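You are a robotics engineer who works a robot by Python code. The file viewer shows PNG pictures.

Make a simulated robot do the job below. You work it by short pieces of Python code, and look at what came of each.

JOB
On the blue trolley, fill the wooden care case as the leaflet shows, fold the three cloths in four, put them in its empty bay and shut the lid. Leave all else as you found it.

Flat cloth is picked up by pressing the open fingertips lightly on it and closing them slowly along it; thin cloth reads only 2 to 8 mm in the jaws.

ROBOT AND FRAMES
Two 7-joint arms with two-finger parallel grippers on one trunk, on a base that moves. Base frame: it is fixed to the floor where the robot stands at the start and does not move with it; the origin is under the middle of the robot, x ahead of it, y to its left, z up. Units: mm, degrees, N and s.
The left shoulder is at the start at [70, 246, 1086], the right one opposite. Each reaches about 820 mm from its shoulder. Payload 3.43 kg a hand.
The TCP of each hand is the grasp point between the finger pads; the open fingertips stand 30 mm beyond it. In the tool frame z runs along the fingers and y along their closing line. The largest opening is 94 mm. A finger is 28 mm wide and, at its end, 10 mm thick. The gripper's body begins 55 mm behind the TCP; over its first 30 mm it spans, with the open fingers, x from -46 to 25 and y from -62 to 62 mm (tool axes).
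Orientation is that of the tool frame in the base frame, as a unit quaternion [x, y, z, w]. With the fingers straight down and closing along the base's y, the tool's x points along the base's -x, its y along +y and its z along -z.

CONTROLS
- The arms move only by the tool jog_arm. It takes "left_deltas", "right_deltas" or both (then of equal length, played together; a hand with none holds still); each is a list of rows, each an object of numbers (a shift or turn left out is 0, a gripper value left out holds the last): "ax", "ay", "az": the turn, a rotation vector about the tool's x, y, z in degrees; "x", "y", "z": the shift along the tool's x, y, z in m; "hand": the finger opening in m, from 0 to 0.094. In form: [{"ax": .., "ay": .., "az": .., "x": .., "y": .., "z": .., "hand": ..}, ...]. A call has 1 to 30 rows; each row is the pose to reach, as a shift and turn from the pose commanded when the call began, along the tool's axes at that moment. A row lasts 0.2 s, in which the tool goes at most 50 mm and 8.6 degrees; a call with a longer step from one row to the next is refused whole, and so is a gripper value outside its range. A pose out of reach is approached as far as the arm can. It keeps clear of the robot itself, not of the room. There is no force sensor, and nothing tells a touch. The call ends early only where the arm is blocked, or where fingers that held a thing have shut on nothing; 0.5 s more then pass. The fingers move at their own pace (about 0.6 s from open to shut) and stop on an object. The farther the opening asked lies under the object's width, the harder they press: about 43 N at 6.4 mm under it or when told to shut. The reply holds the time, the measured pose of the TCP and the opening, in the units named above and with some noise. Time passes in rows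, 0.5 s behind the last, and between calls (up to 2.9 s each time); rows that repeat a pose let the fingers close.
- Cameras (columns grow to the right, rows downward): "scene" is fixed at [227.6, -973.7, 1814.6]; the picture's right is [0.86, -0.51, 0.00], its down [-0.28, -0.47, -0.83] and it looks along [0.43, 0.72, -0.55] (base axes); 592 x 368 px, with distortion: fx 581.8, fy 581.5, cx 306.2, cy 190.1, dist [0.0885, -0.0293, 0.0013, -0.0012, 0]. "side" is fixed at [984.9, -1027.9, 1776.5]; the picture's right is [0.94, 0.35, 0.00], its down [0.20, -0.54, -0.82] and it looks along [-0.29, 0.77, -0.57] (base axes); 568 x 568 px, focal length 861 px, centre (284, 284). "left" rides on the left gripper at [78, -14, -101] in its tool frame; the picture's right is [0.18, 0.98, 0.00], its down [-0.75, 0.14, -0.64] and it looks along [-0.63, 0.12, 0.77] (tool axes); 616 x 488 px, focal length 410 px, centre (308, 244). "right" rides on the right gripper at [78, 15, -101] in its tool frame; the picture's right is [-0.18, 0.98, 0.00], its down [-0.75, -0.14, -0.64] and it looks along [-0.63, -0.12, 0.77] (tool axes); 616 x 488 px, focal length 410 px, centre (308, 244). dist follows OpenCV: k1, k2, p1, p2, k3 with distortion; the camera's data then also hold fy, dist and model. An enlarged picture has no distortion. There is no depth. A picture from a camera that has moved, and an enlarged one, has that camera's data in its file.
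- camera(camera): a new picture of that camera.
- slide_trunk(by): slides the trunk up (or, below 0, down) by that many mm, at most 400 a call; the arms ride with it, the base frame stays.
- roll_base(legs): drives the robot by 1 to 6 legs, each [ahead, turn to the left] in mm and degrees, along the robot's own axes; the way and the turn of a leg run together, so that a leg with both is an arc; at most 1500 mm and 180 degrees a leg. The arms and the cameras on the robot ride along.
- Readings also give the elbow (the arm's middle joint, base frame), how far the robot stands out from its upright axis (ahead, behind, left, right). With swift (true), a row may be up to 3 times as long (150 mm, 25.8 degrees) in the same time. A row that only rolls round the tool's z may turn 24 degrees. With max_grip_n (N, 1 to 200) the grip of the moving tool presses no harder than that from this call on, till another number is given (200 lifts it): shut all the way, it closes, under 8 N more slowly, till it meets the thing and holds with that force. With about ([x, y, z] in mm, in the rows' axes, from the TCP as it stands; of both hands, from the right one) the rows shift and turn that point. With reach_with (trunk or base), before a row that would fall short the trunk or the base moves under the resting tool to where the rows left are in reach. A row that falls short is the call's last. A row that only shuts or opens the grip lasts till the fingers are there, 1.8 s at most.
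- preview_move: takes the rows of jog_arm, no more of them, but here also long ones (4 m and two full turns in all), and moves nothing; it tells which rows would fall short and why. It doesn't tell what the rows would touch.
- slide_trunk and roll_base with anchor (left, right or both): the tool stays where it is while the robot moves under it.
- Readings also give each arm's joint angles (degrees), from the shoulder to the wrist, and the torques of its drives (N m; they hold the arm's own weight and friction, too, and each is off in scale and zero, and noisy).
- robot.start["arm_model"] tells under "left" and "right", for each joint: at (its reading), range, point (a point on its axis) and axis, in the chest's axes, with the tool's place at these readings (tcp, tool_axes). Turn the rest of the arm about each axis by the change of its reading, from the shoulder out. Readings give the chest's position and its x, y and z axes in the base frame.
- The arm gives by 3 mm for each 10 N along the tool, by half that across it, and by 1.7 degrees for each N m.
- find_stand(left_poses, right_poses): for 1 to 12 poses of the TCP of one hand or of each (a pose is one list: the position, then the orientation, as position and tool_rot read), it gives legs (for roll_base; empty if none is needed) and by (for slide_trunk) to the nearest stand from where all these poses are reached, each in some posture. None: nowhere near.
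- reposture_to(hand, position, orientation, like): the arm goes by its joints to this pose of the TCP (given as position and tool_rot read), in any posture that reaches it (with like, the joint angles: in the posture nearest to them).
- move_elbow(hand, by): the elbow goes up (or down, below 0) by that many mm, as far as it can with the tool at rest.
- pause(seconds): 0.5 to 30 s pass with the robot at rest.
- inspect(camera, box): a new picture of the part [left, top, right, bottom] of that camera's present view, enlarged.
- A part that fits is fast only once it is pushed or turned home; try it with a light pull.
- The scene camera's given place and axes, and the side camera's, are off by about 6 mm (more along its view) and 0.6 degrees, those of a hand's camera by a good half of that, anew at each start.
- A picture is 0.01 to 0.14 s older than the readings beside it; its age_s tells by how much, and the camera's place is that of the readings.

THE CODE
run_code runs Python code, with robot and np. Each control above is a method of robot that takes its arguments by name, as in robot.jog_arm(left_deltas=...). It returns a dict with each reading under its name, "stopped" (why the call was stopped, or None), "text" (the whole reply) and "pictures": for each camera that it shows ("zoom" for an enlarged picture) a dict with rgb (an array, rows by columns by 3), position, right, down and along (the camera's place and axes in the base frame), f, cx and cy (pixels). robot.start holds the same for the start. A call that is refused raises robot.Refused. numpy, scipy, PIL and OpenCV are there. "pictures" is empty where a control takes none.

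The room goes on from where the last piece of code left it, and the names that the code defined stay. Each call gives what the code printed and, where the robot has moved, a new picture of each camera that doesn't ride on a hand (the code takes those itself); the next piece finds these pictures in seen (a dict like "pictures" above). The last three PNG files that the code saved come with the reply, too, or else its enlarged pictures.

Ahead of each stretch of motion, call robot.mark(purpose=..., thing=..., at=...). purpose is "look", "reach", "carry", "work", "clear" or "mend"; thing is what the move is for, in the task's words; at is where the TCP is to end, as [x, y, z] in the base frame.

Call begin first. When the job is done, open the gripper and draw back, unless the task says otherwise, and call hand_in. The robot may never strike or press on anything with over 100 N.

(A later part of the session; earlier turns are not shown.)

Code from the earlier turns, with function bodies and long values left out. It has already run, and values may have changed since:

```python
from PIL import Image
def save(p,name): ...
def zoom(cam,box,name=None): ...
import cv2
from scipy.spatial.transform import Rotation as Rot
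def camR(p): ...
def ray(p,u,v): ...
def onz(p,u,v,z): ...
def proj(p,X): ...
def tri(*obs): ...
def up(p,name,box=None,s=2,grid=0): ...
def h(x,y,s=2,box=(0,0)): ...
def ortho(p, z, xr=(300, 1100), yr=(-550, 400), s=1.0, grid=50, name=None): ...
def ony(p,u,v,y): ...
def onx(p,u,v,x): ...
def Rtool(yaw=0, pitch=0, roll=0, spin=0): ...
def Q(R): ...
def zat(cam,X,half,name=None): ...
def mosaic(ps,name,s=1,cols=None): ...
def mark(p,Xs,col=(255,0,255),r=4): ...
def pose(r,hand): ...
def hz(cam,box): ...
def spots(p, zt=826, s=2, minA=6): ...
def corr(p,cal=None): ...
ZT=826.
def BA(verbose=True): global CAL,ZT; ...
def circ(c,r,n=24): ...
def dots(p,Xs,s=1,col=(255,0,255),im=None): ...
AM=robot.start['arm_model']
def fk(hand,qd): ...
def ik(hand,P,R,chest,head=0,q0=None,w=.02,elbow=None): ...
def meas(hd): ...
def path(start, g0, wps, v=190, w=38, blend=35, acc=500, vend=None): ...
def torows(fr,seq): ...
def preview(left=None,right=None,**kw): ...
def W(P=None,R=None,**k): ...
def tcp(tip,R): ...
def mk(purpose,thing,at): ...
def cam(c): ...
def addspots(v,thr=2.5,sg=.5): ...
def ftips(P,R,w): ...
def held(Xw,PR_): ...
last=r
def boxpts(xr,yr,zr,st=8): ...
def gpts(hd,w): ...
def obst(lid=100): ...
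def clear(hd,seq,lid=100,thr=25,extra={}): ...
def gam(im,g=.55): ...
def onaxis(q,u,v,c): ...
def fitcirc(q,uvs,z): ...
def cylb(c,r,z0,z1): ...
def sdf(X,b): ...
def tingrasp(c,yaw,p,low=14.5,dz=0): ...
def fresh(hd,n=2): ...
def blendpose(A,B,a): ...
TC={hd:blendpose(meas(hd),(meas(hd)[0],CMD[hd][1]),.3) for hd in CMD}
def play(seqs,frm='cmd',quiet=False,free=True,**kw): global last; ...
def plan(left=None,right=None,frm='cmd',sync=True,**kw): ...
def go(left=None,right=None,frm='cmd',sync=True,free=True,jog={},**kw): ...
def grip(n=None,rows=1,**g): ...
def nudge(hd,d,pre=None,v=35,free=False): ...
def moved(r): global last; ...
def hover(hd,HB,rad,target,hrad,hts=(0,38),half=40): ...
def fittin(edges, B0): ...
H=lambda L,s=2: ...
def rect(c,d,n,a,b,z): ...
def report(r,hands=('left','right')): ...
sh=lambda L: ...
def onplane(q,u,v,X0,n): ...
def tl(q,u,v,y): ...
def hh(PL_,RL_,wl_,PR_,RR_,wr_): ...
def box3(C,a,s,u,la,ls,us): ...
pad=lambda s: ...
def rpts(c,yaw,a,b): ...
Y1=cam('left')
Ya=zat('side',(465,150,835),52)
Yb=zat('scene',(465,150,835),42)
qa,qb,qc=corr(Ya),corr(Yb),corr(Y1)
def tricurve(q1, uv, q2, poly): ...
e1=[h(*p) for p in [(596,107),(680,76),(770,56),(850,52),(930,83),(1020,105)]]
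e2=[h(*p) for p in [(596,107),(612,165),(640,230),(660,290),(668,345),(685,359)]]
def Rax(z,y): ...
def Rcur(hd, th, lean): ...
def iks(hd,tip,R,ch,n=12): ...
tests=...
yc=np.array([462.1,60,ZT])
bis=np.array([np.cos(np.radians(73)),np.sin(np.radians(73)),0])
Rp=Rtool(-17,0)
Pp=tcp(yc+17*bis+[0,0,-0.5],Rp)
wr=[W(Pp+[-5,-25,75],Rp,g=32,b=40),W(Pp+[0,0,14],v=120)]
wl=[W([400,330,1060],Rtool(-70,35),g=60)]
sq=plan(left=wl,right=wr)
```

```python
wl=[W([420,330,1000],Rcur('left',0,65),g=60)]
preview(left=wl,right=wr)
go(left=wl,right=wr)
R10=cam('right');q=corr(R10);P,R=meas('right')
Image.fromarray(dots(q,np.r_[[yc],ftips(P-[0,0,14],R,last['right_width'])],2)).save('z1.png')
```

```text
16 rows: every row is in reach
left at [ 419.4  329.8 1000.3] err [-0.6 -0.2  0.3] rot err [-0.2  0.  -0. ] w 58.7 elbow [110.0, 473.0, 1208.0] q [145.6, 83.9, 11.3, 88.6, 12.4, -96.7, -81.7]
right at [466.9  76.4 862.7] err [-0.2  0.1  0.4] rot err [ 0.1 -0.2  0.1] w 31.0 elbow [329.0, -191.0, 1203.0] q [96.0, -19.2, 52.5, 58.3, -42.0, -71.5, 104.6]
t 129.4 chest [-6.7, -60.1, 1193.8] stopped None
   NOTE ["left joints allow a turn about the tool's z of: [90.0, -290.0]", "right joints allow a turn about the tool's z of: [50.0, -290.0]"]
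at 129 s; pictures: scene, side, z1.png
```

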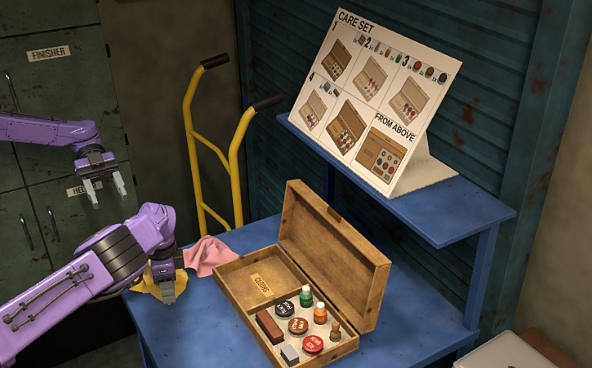

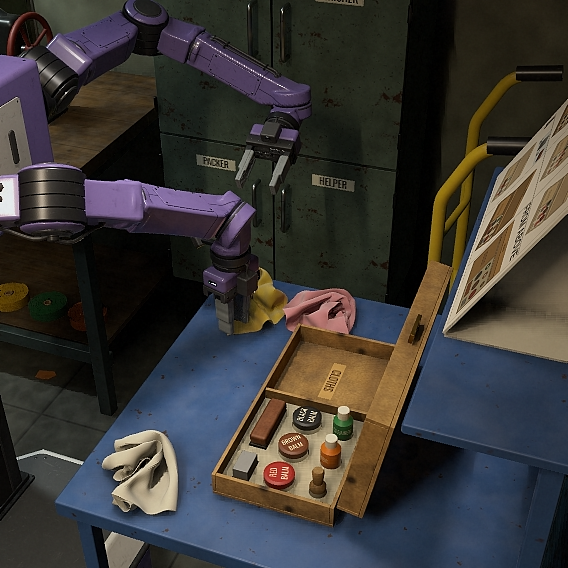

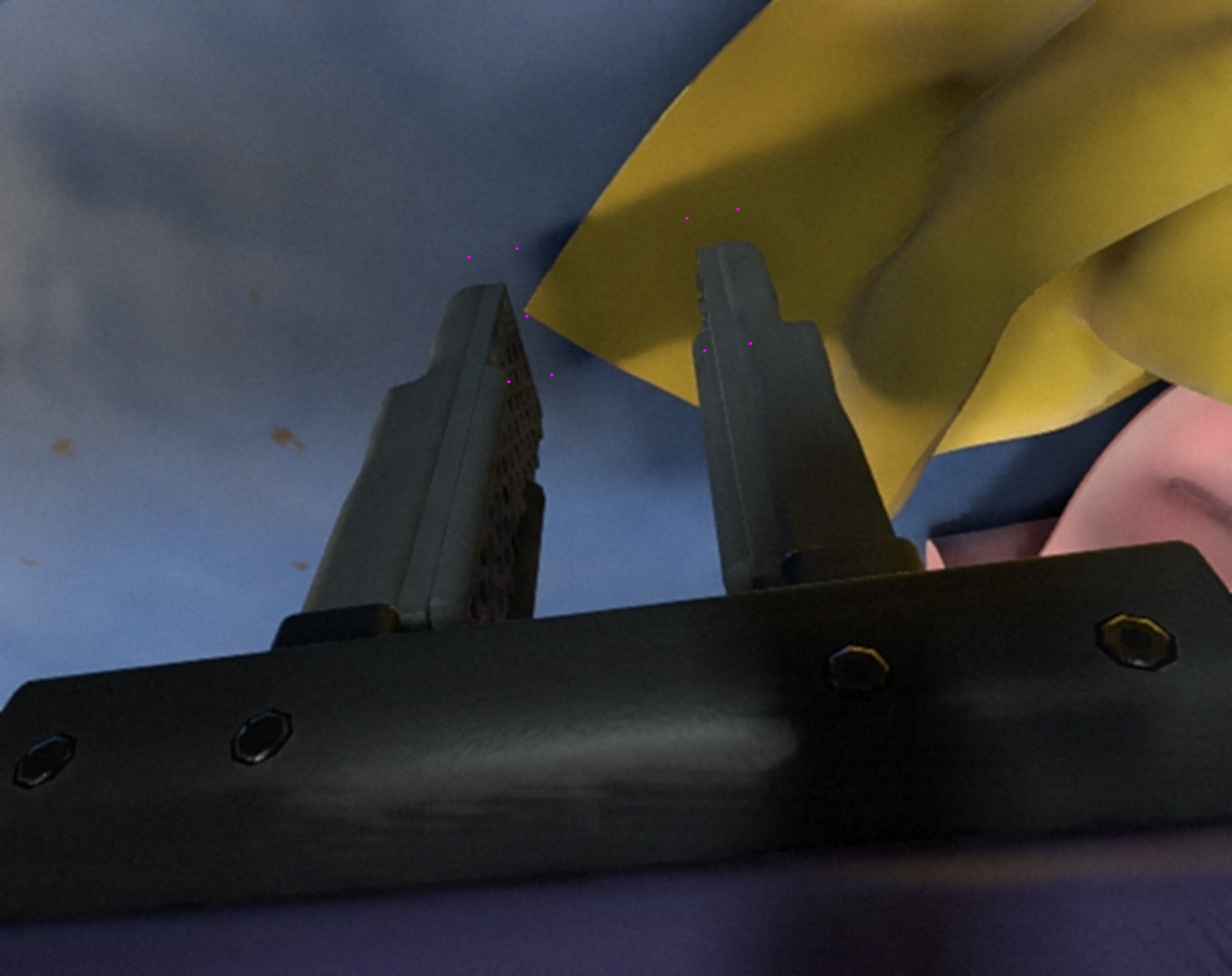

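```python
go(right=[W(Pp+[0,0,-0.3],Rp,v=40)],free=False,jog={'max_grip_n':200})
play({'right':[(*TC['right'],g) for g in (25,19,13,6,0,0)]},free=False)
R11=cam('right');up(R11,'z1.png',[150,20,470,280],3)
a=zat('side',yc+17*bis+[0,0,10],34);b=zat('scene',yc+17*bis+[0,0,10],30);mosaic([gam(a['rgb'],.7),gam(b['rgb'],.7)],'z2.png')
```

```text
right at [466.5  76.5 850.9] err [-0.6  0.2  2.9] rot err [ 0.1 -0.4  0.1] w 31.0 elbow [329.0, -191.0, 1191.0] q [93.3, -19.1, 53.2, 56.8, -44.7, -71.6, 104.9]
t 130.3 chest [-7.6, -60.3, 1193.9] stopped None
   NOTE ["right joints allow a turn about the tool's z of: [70.0, -280.0]"]
right at [466.5  76.6 851. ] err [-0.6  0.3  3. ] rot err [ 0.2 -0.  -0.1] w 1.1 elbow [329.0, -191.0, 1191.0] q [93.3, -19.1, 53.2, 56.7, -44.2, -71.7, 104.7]
t 137.6 chest [-7.4, -59.9, 1193.7] stopped None
   NOTE ["right joints allow a turn about the tool's z of: [70.0, -280.0]"]
at 138 s; pictures: scene, side, z1.png, z2.png
```

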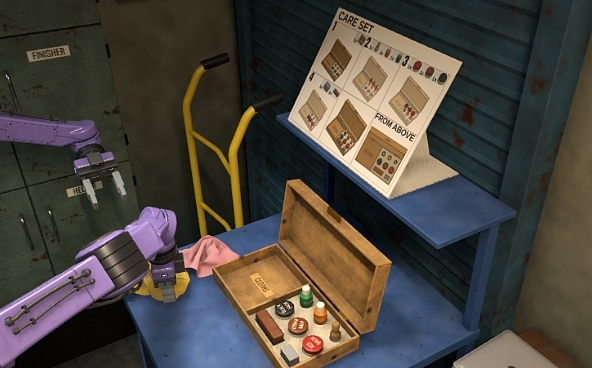

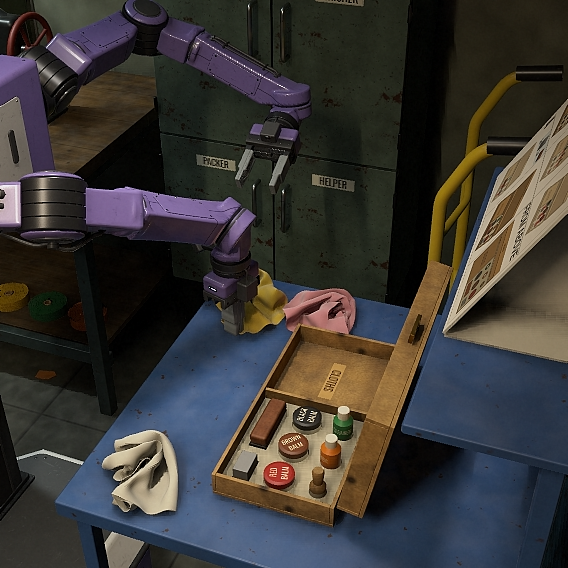

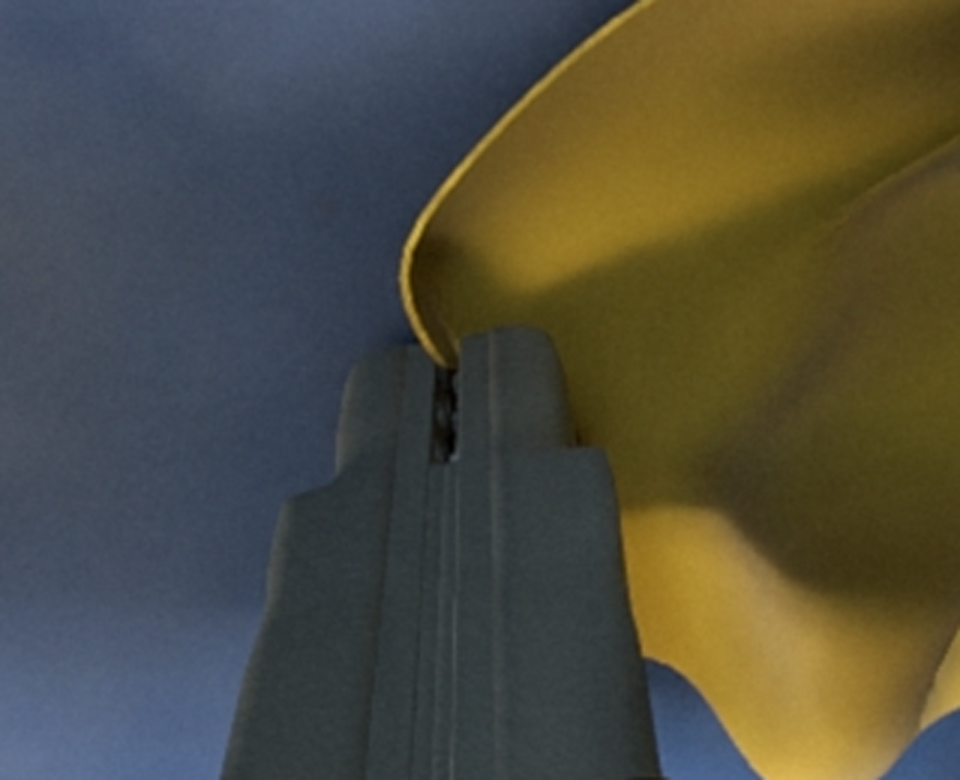

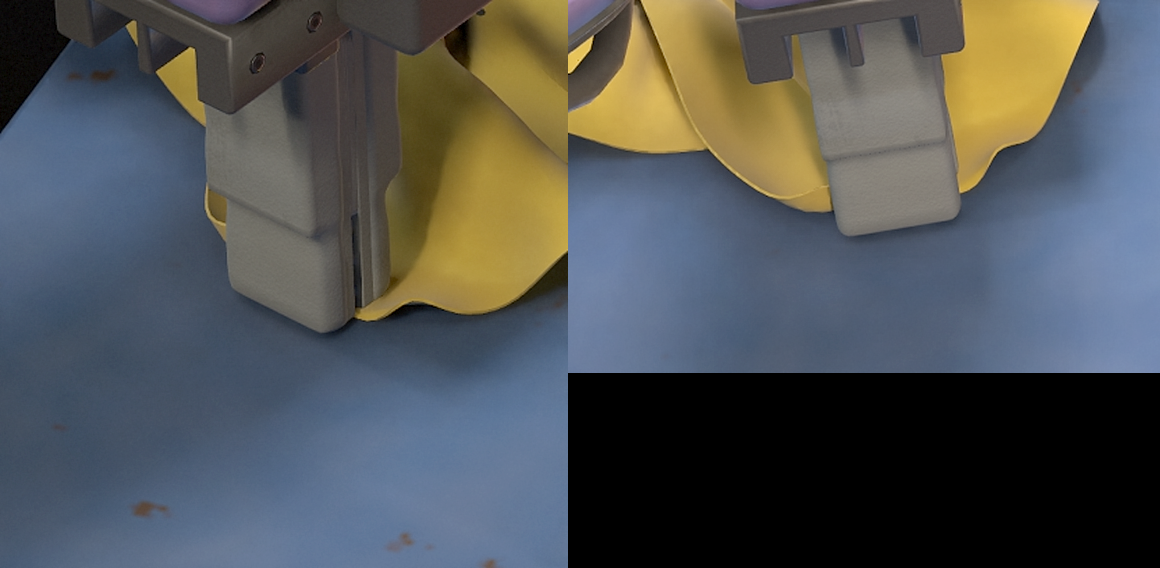

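```python
mk('carry','yellow cloth',[440,-10,1230])
go(right=[W(Pp+[-2,0,25],Rp,v=60),W(Pp+[-8,-5,90],Rtool(-5,5),v=120)])
R11=cam('right');up(R11,'z1.png',[150,20,470,280],3)
P,R=meas('right');a=zat('side',P+[0,0,-50],50);b=zat('scene',P+[0,0,-50],45);mosaic([gam(a['rgb'],.7),gam(b['rgb'],.7)],'z2.png')
```

```text
right at [458.9  71.9 938.8] err [-0.2  0.6  0.5] rot err [-0.2 -0.   0.1] w 1.0 elbow [329.0, -214.0, 1261.0] q [107.2, -13.9, 58.7, 71.6, -44.9, -74.6, 101.6]
t 139.3 chest [-6.8, -59.5, 1194.4] stopped None
   NOTE ["right joints allow a turn about the tool's z of: [70.0, -290.0]"]
at 139 s; pictures: scene, side, z1.png, z2.png
```

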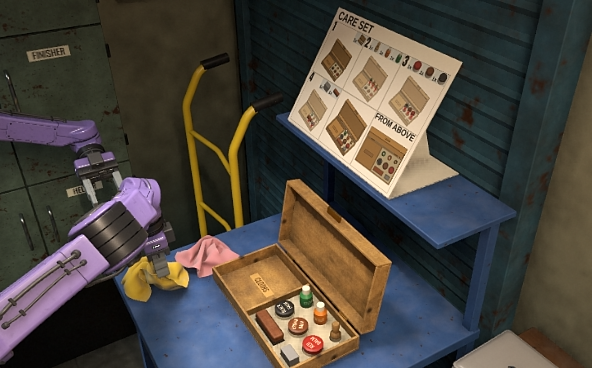

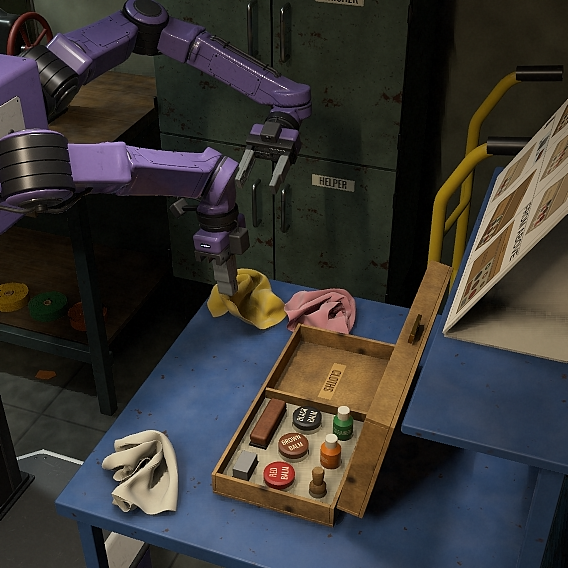

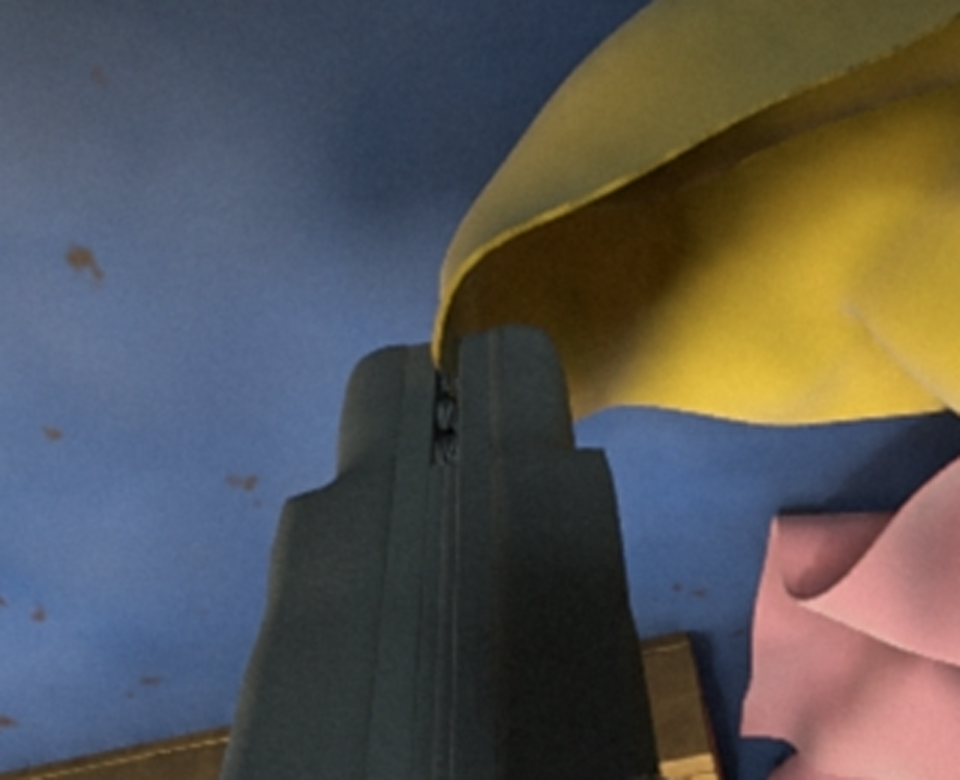

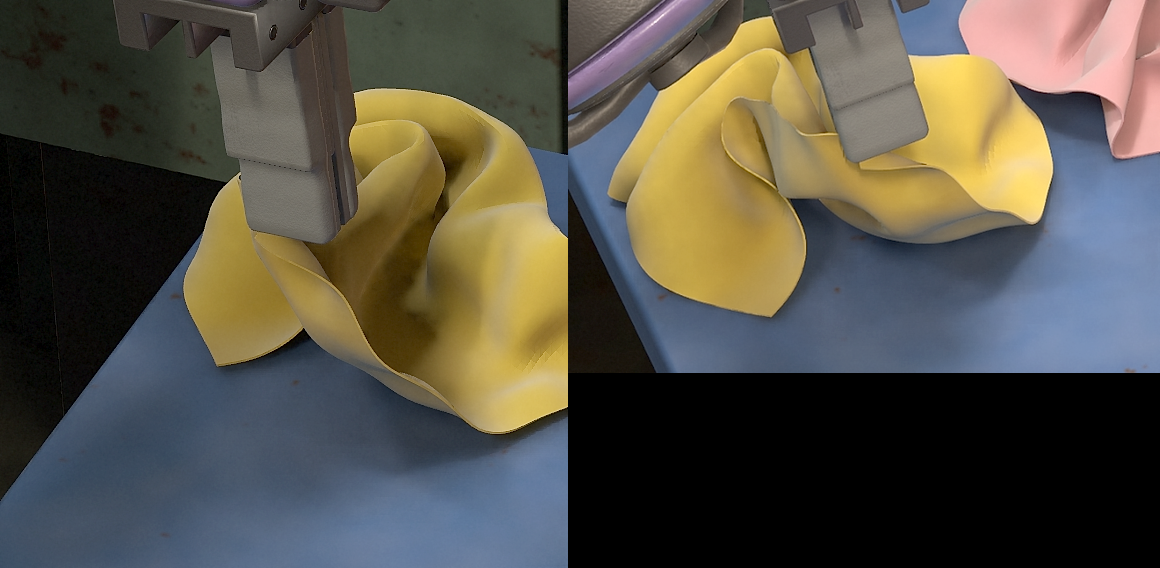

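```python
Rh=Rcur('right',0,30)
wr=[W(tcp([440,10,1195],Rh),Rh,v=170)]
preview(right=wr)
go(right=wr)
def look(X,hs=110,hc=110,name='z1.png',s=1):
    a=zat('side',X,hs);b=zat('scene',X,hc);mosaic([gam(a['rgb'],.75),gam(b['rgb'],.75)],name,s);return corr(a),corr(b)
qa,qb=look([440,10,1010],150,175)
L9=cam('left');up(L9,'z2.png',s=1)
```

```text
14 rows: every row is in reach
right at [ 439.4   -5.6 1221.5] err [-0.6 -0.6  0.5] rot err [-0.1 -0.2 -0.1] w 1.0 elbow [320.0, -400.0, 1291.0] q [109.9, 24.2, 98.5, 93.8, -35.0, -90.6, 10.1]
t 142.7 chest [-7.0, -59.7, 1193.3] stopped None
   NOTE ["right joints allow a turn about the tool's z of: [230.0, -220.0]"]
at 143 s; pictures: scene, side, z1.png, z2.png
```

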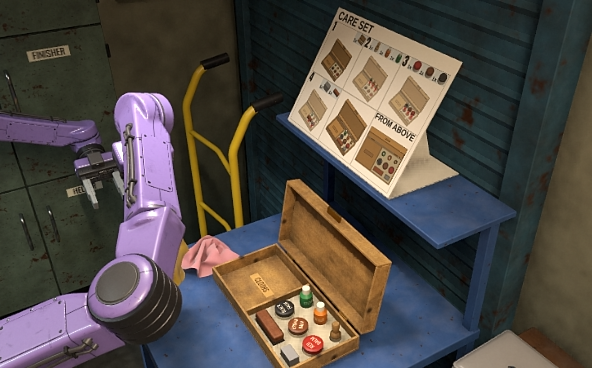

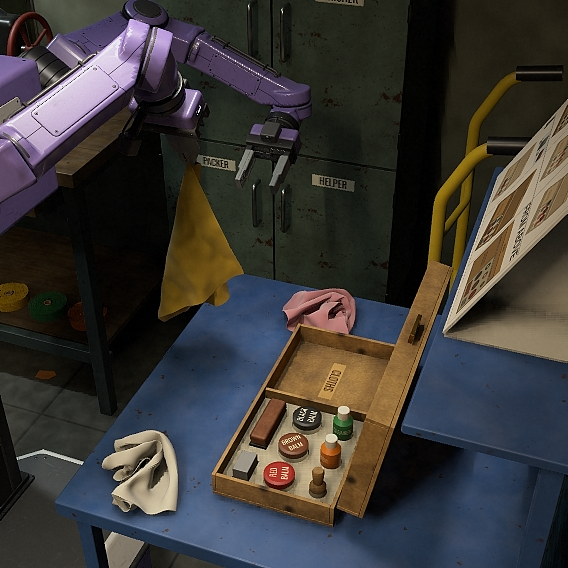

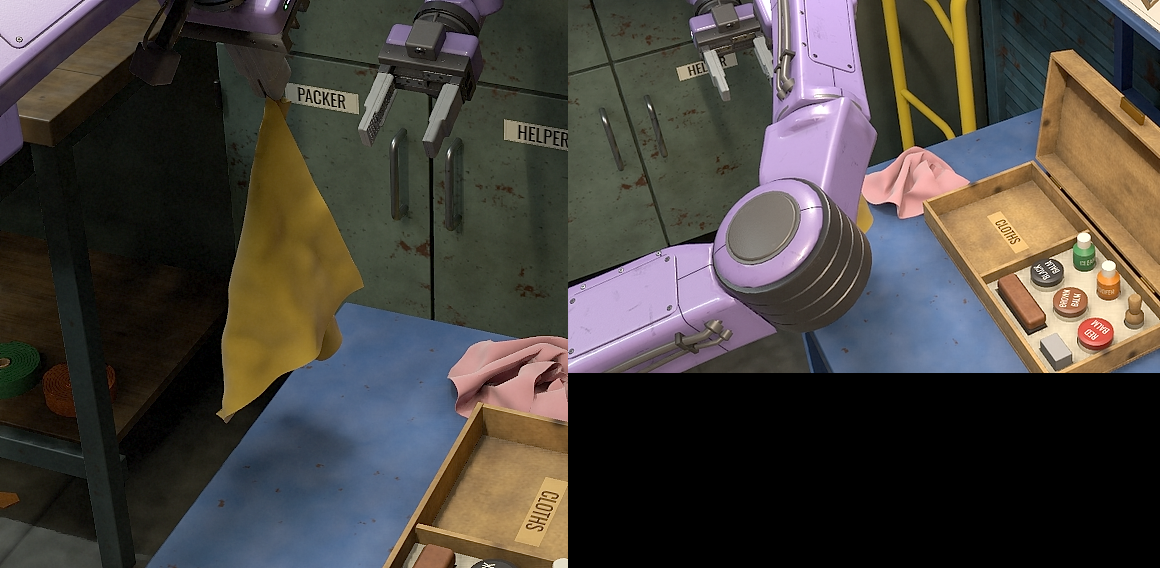

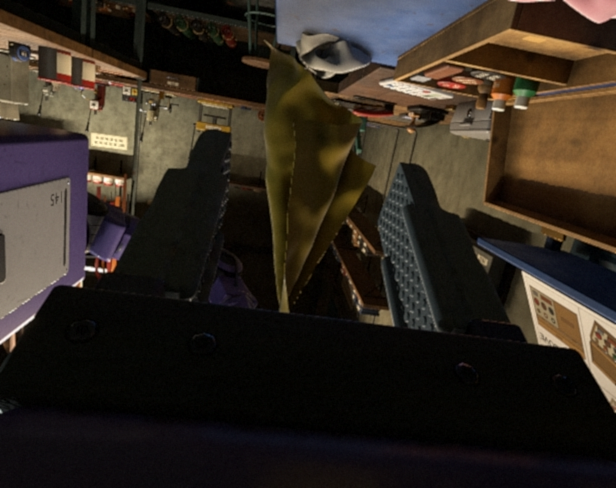

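```python
Ha=zat('side',[440,10,1010],85);Image.fromarray(cv2.resize(gam(Ha['rgb'],.55),None,fx=1.8,fy=1.8,interpolation=cv2.INTER_CUBIC)).save('z1.png')
Hb=hz('left',[170,30,470,320]);Image.fromarray(cv2.resize(gam(Hb['rgb'],.5),None,fx=2,fy=2,interpolation=cv2.INTER_CUBIC)).save('z2.png')
Hc_=cam('right');Image.fromarray(gam(Hc_['rgb'],.6)).save('z3.png')
```

```text
at 146 s; pictures: z1.png, z2.png, z3.png
```

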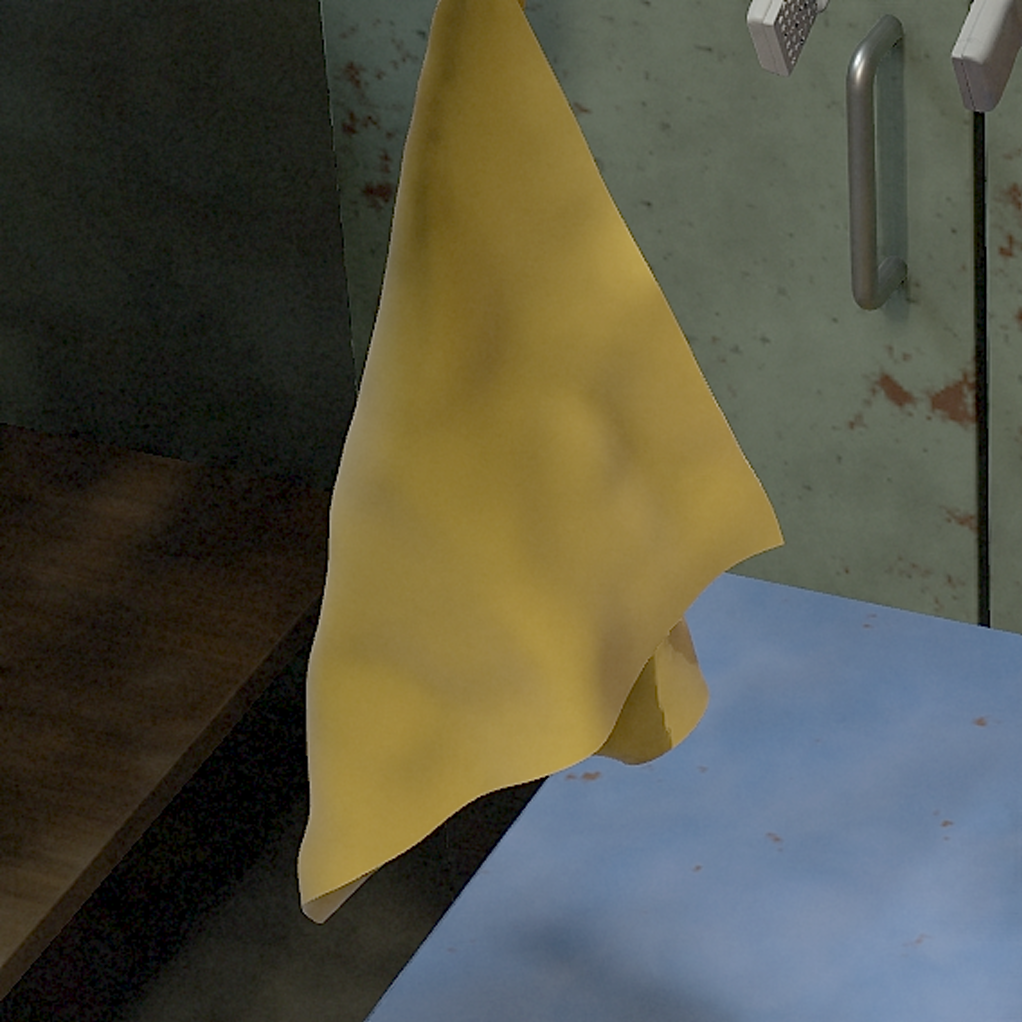

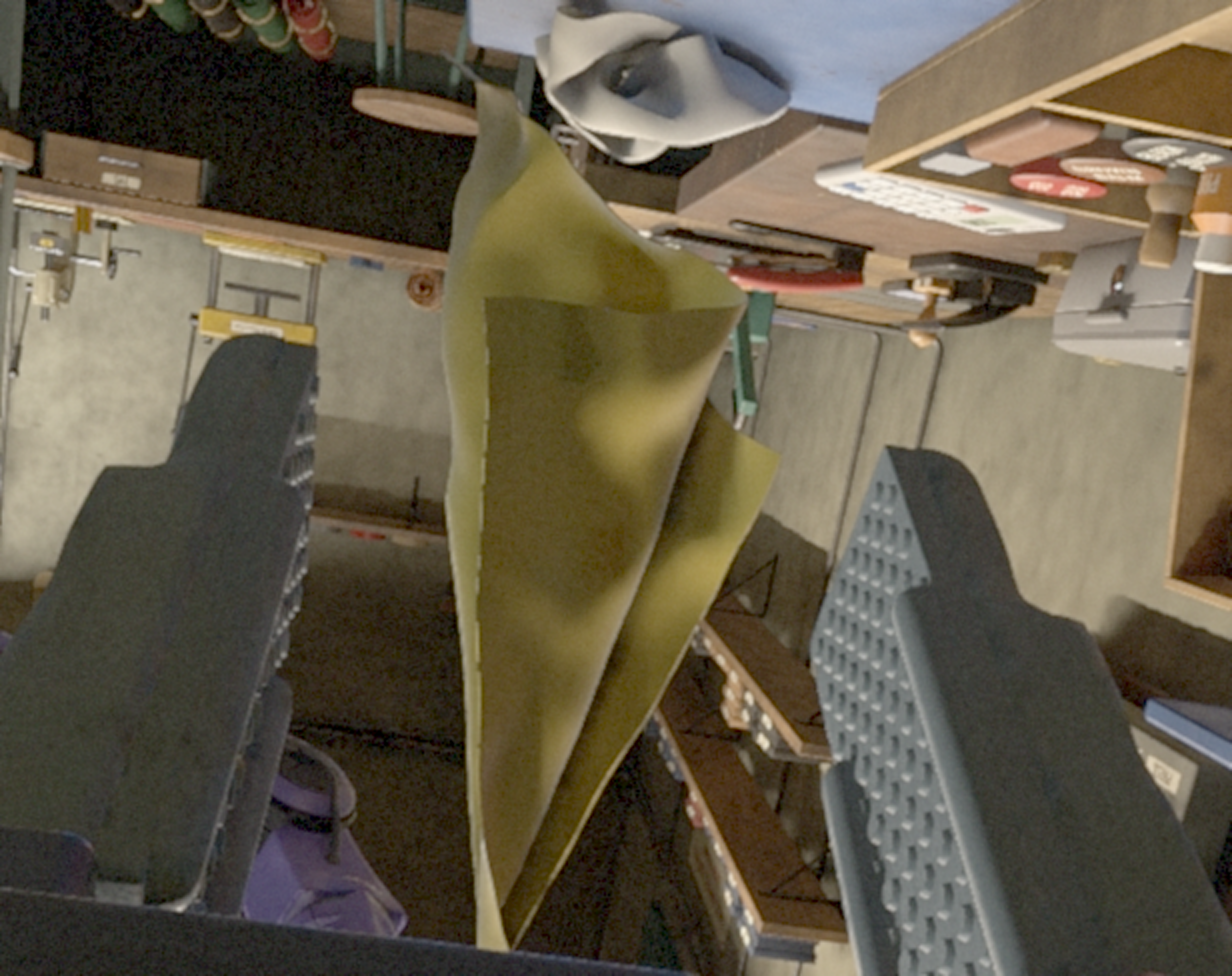

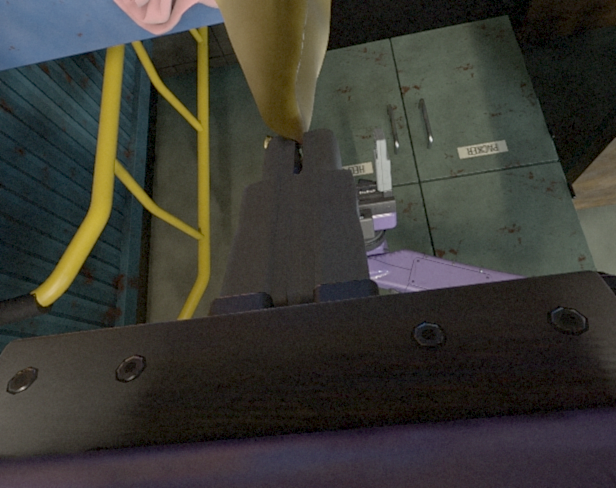

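```python
qa,qb=corr(Ha),corr(Hb);P,R=meas('right');A=P+30*R[:,2]
B1,e=tri((qa,*h(783,543,1.8)),(qb,*h(780,455)));print('B1',B1,e,np.linalg.norm(B1-A))
C_,e=tri((qa,*h(320,924,1.8)),(qb,*h(475,82)));print('C',C_,e,np.linalg.norm(C_-A))
ed=H([(780,455),(750,530),(705,620),(650,730),(600,800),(550,890)])
for uv in [(765,490),(735,430),(700,360),(640,245)]: print('AB',tricurve(qa,h(*uv,1.8),qb,ed))
ed=H([(780,455),(735,430),(708,400)])
for uv in [(755,552),(725,572)]: print('BC',tricurve(qa,h(*uv,1.8),qb,ed))
o,d=ray(qb,*h(486,297))
for t in range(250,420,20): X=o+t*d;print(X,round(np.linalg.norm(X-A)),proj(qa,X)[0]*1.8)
```

```text
B1 [501.1  41.2 990.2] [0.9, 0.9] 216.69735106071514
C [394.2 -43.7 891.4] [1.1, 1.1] 312.02050426090585
AB (array([ 497.3,   41.3, 1006.2]), [0.0, 0.0])
AB (array([ 493.6,   31.5, 1030.7]), [0.0, 0.0])
AB (array([ 488.4,   23.2, 1056.3]), [0.2, 0.2])
AB (array([ 479. ,    9.8, 1097. ]), [0.0, 0.0])
BC (array([495.9,  36.1, 988.9]), [0.0, 0.0])
BC (array([491. ,  26.9, 987. ]), [0.0, 0.0])
[405.9 204.8 965.3] 304 [704.9 267.8]
[406.  184.8 964.7] 292 [678.7 301.3]
[406.1 164.8 964.2] 281 [651.9 335.4]
[406.2 144.8 963.7] 271 [624.7 370.2]
[406.3 124.8 963.1] 262 [596.9 405.7]
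[406.4 104.8 962.6] 254 [568.5 441.9]
[406.5  84.9 962.1] 248 [539.6 478.9]
[406.6  64.9 961.5] 243 [510.1 516.5]
[406.8  44.9 961. ] 239 [479.9 555. ]
at 146 s; pictures: none, as the robot has not moved
```

```python
a=zat('side',A+[0,0,-25],30);b=hz('right',[215,0,395,170]);mosaic([gam(a['rgb'],.45),gam(b['rgb'],.55)],'z1.png',1.3)
```

```text
at 146 s; pictures: z1.png
```

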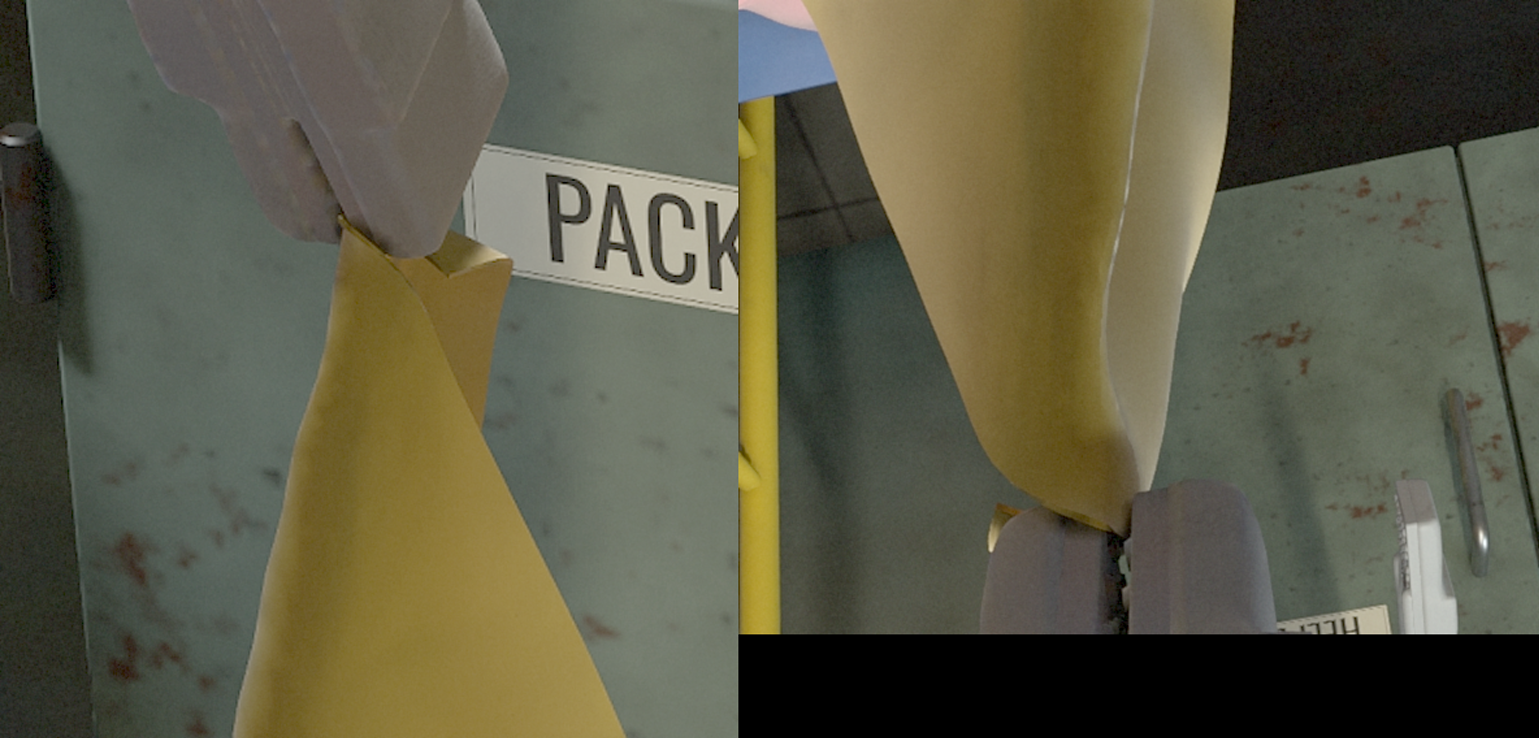

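```python
Rh2=Rtool(15,30);wr=[W(tcp([440,0,1195],Rh2),Rh2)]
RB=Rtool(-80,82);wl=[W(tcp([450,170,975],RB),RB,g=55)]
preview(left=wl,right=wr)
mk('reach','yellow cloth second corner',[470,60,975])
go(left=wl,right=wr)
```

```text
11 rows: every row is in reach
left at [445.1 199.9 979.4] err [0.3 0.6 0.2] rot err [ 0.1  0.1 -0.2] w 55.7 elbow [161.0, 459.0, 1216.0] q [118.8, 73.4, 24.0, 101.2, 35.7, -70.2, -111.2]
right at [ 426.5   -4.  1220.7] err [ 1.  -0.1 -0.3] rot err [0.1 0.1 0. ] w 1.0 elbow [250.0, -353.0, 1412.0] q [140.6, 14.7, 75.9, 103.7, -46.8, -82.7, 94.7]
t 148.6 chest [-6.6, -59.9, 1194.2] stopped None
   NOTE ["left joints allow a turn about the tool's z of: [60.0, -300.0]", "right joints allow a turn about the tool's z of: [100.0, -310.0]"]
at 149 s; pictures: scene, side
```

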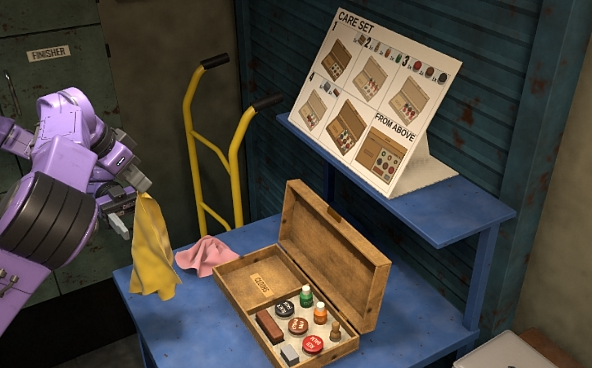

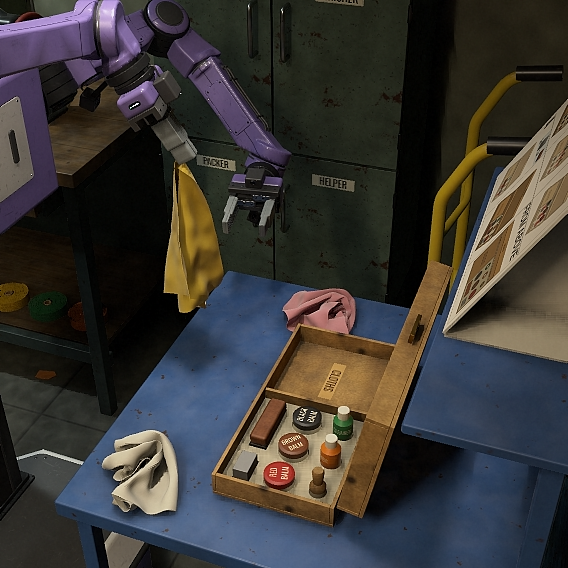

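```python
def three(X,hs=70,hc=75,hd='left',g=.55):
    a=zat('side',X,hs);b=zat('scene',X,hc);c=cam(hd)
    mosaic([gam(a['rgb'],g),gam(b['rgb'],g)],'z1.png',1.3);Image.fromarray(cv2.resize(gam(c['rgb'],g),None,fx=2,fy=2,interpolation=cv2.INTER_CUBIC)).save('z2.png')
    return corr(a),corr(b),corr(c)
def hA(x,y): return h(x,y,1.3)
def hB(x,y): u,v=h(x,y,1.3);return (u-568,v)
qa,qb,qc=three([450,10,990])
```

```text
at 150 s; pictures: z1.png, z2.png
```

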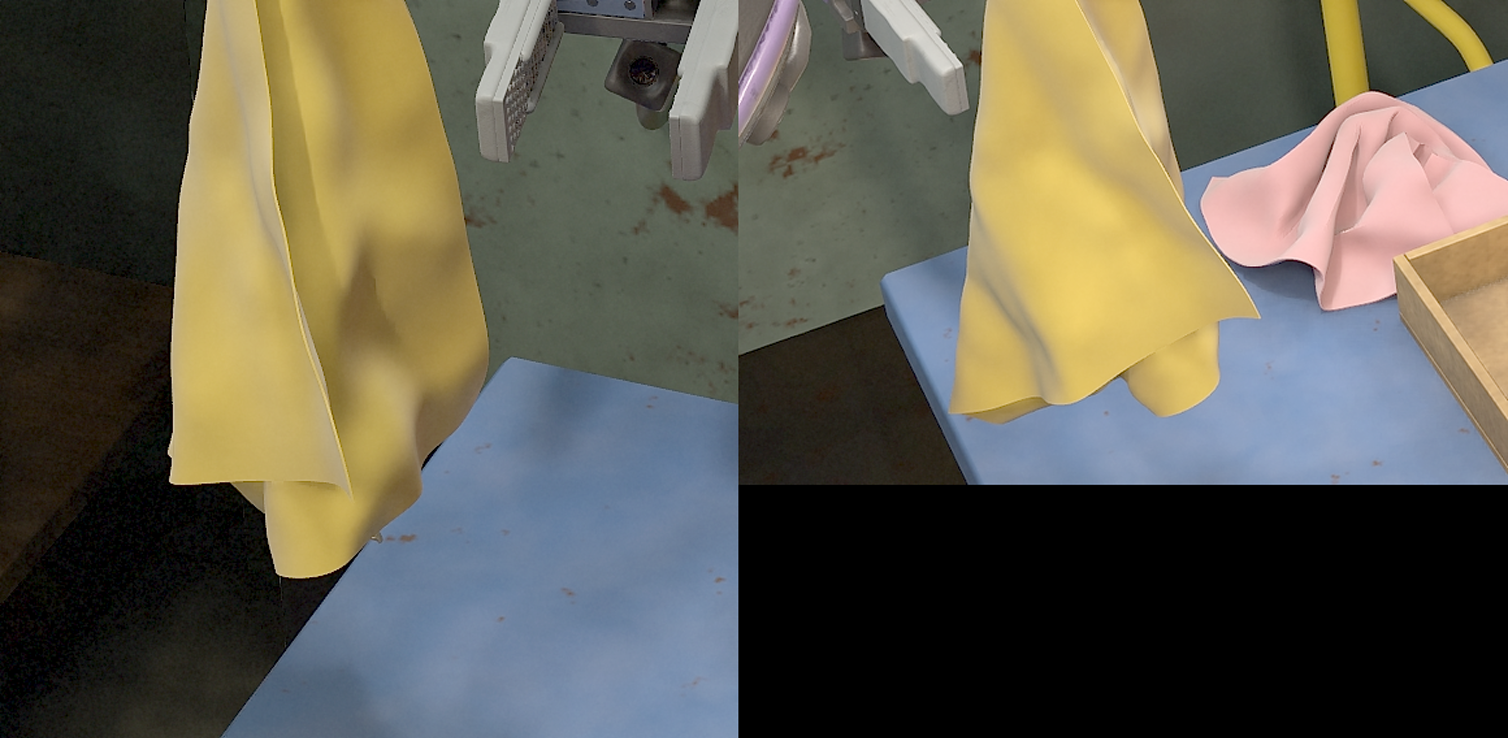

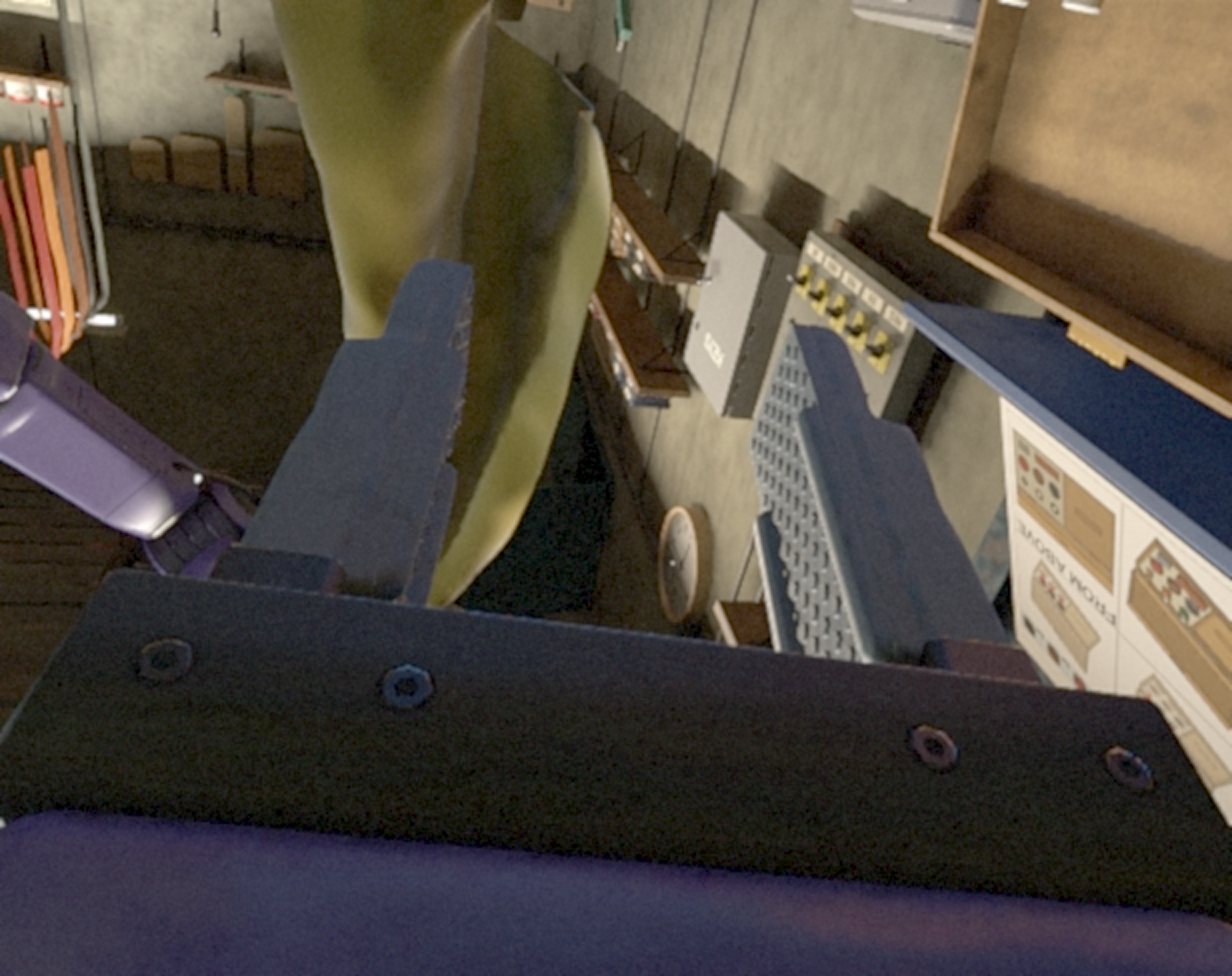

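```python
Z1=hz('left',[170,0,340,135]);Image.fromarray(cv2.resize(gam(Z1['rgb'],.5),None,fx=1.6,fy=1.6,interpolation=cv2.INTER_CUBIC)).save('z1.png')
P,R=meas('right');A=P+30*R[:,2]
for uv in [(495,24),(588,105)]:
    o,d=ray(qc,*h(*uv));print(uv)
    for t in range(160,320,20): X=o+t*d;print('  ',X,round(np.linalg.norm(X-A)),proj(qa,X)[0]*1.3,(proj(qb,X)[0]+[568,0])*1.3)
print('B1',tri((qa,*hA(353,500)),(qb,*hB(1260,318))))
```

```text
(495, 24)
   [423.  148.2 926.9] 307 [491.1 277.7] [996.4 190.6]
   [424.4 128.3 928.1] 296 [471.  305.6] [1012.4  212. ]
   [425.9 108.4 929.4] 287 [450.5 334.2] [1028.7  233.8]
   [427.3  88.5 930.6] 279 [429.5 363.4] [1045.4  256.1]
   [428.8  68.6 931.8] 272 [408.1 393.2] [1062.5  278.9]
   [430.2  48.7 933.1] 266 [386.2 423.7] [1079.9  302.3]
   [431.6  28.8 934.3] 262 [363.8 454.8] [1097.8  326.1]
   [433.1   8.9 935.6] 259 [340.9 486.7] [1116.   350.5]
(588, 105)
   [440.1 151.3 936.3] 299 [539.8 259.6] [1028.2  158.4]
   [443.7 131.8 938.7] 288 [526.3 285.2] [1048.5  175.3]
   [447.3 112.2 941.1] 277 [512.4 311.4] [1069.2  192.6]
   [450.9  92.7 943.6] 268 [498.3 338.3] [1090.3  210.2]
   [454.5  73.2 946. ] 260 [483.8 365.7] [1111.9  228.2]
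   [458.1  53.7 948.4] 253 [469.  393.8] [1133.9  246.6]
   [461.7  34.1 950.8] 247 [453.8 422.6] [1156.4  265.4]
   [465.3  14.6 953.2] 243 [438.3 452.1] [1179.4  284.5]
B1 (array([475.7, -64.5, 991.3]), [0.0, 0.0])
at 152 s; pictures: z1.png
```

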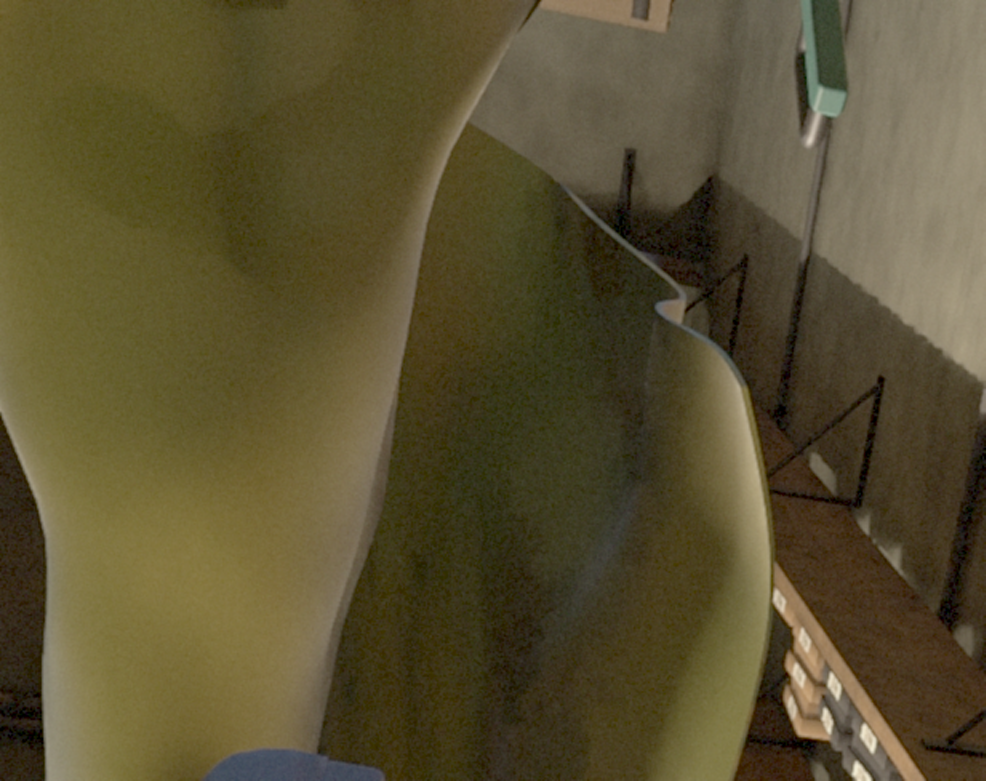

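```python
qz=corr(Z1);S1=zat('side',[465,60,980],40);Image.fromarray(cv2.resize(gam(S1['rgb'],.55),None,fx=1.6,fy=1.6,interpolation=cv2.INTER_CUBIC)).save('z1.png')
sil=[hA(*p) for p in [(405,0),(435,90),(455,170),(472,260),(486,330),(488,360),(478,400),(455,430),(422,465),(420,495),(380,535)]]
for uv in [(745,780),(765,660),(773,560),(762,460),(745,385),(715,345),(660,310),(685,295),(620,238),(560,185),(470,125)]:
    X,e=tricurve(qz,h(*uv,1.6),qa,sil);print(uv,X,e,round(np.linalg.norm(X-A)),proj(corr(S1),X)[0]*1.6)
```

```text
(745, 780) [ 474.3   31.4 1002.6] [0.0, 0.0] 198 [453.6 405.4]
(765, 660) [472.7  38.  986.4] [0.0, 0.0] 214 [466.8 472.5]
(773, 560) [470.6  42.7 974.3] [0.0, 0.0] 226 [470.1 521.1]
(762, 460) [465.2  53.7 962.3] [0.0, 0.0] 240 [470. 542.]
(745, 385) [460.2  63.6 954. ] [0.0, 0.0] 250 [468.9 546.3]
(715, 345) [454.1  77.2 949. ] [0.0, 0.0] 258 [470.2 518. ]
(660, 310) [445.9  94.1 944.7] [0.0, 0.0] 267 [467.3 472.7]
(685, 295) [448.9  87.9 944. ] [0.0, 0.0] 266 [468.9 501.7]
(620, 238) [440.1 105.6 938.7] [0.1, 0.1] 277 [464.9 458.7]
(560, 185) [434.  116.7 934.7] [0.1, 0.1] 285 [459.  435.2]
(470, 125) [426.  131.3 930.8] [0.1, 0.1] 295 [451.5 397.4]
at 152 s; pictures: z1.png
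```

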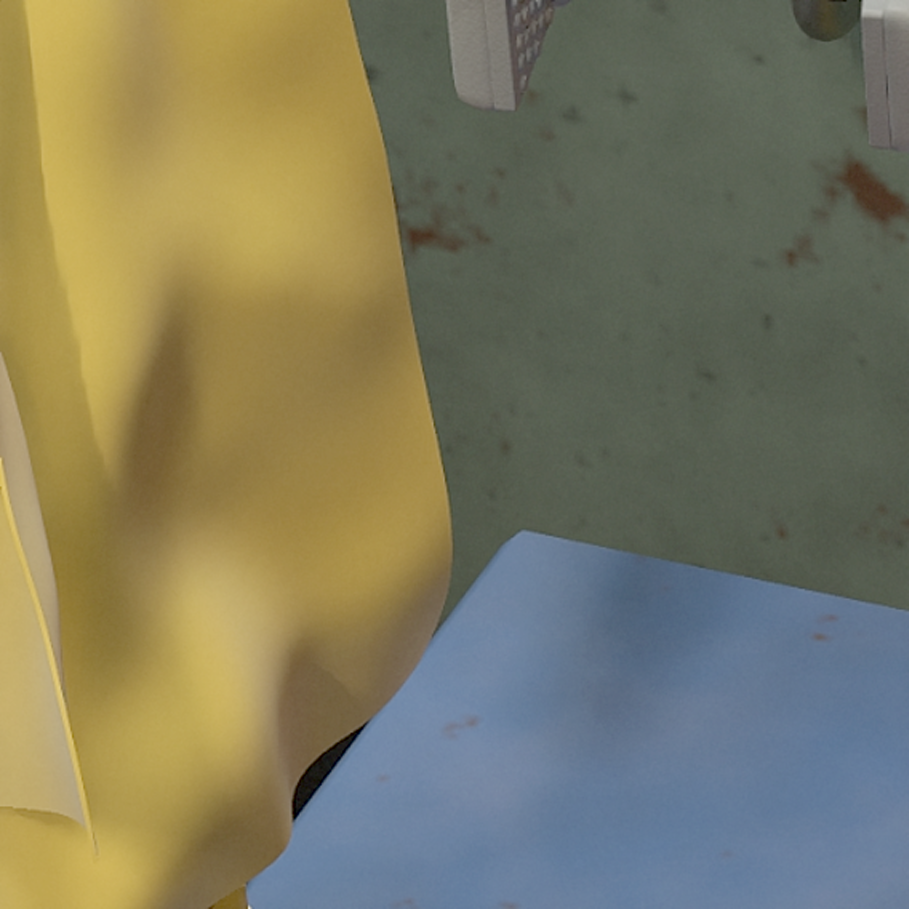

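```python
qa,qb,qc=three([450,10,1020],85,90,g=.5)
Z1=hz('left',[110,0,340,182]);qz=corr(Z1)
Image.fromarray(dots(qz,[[475.7,-64.5,991.3],A],1.6,im=cv2.resize(gam(Z1['rgb'],.45),None,fx=1.6,fy=1.6,interpolation=cv2.INTER_CUBIC))).save('z3.png')
```

```text
at 152 s; pictures: z1.png, z2.png, z3.png
```

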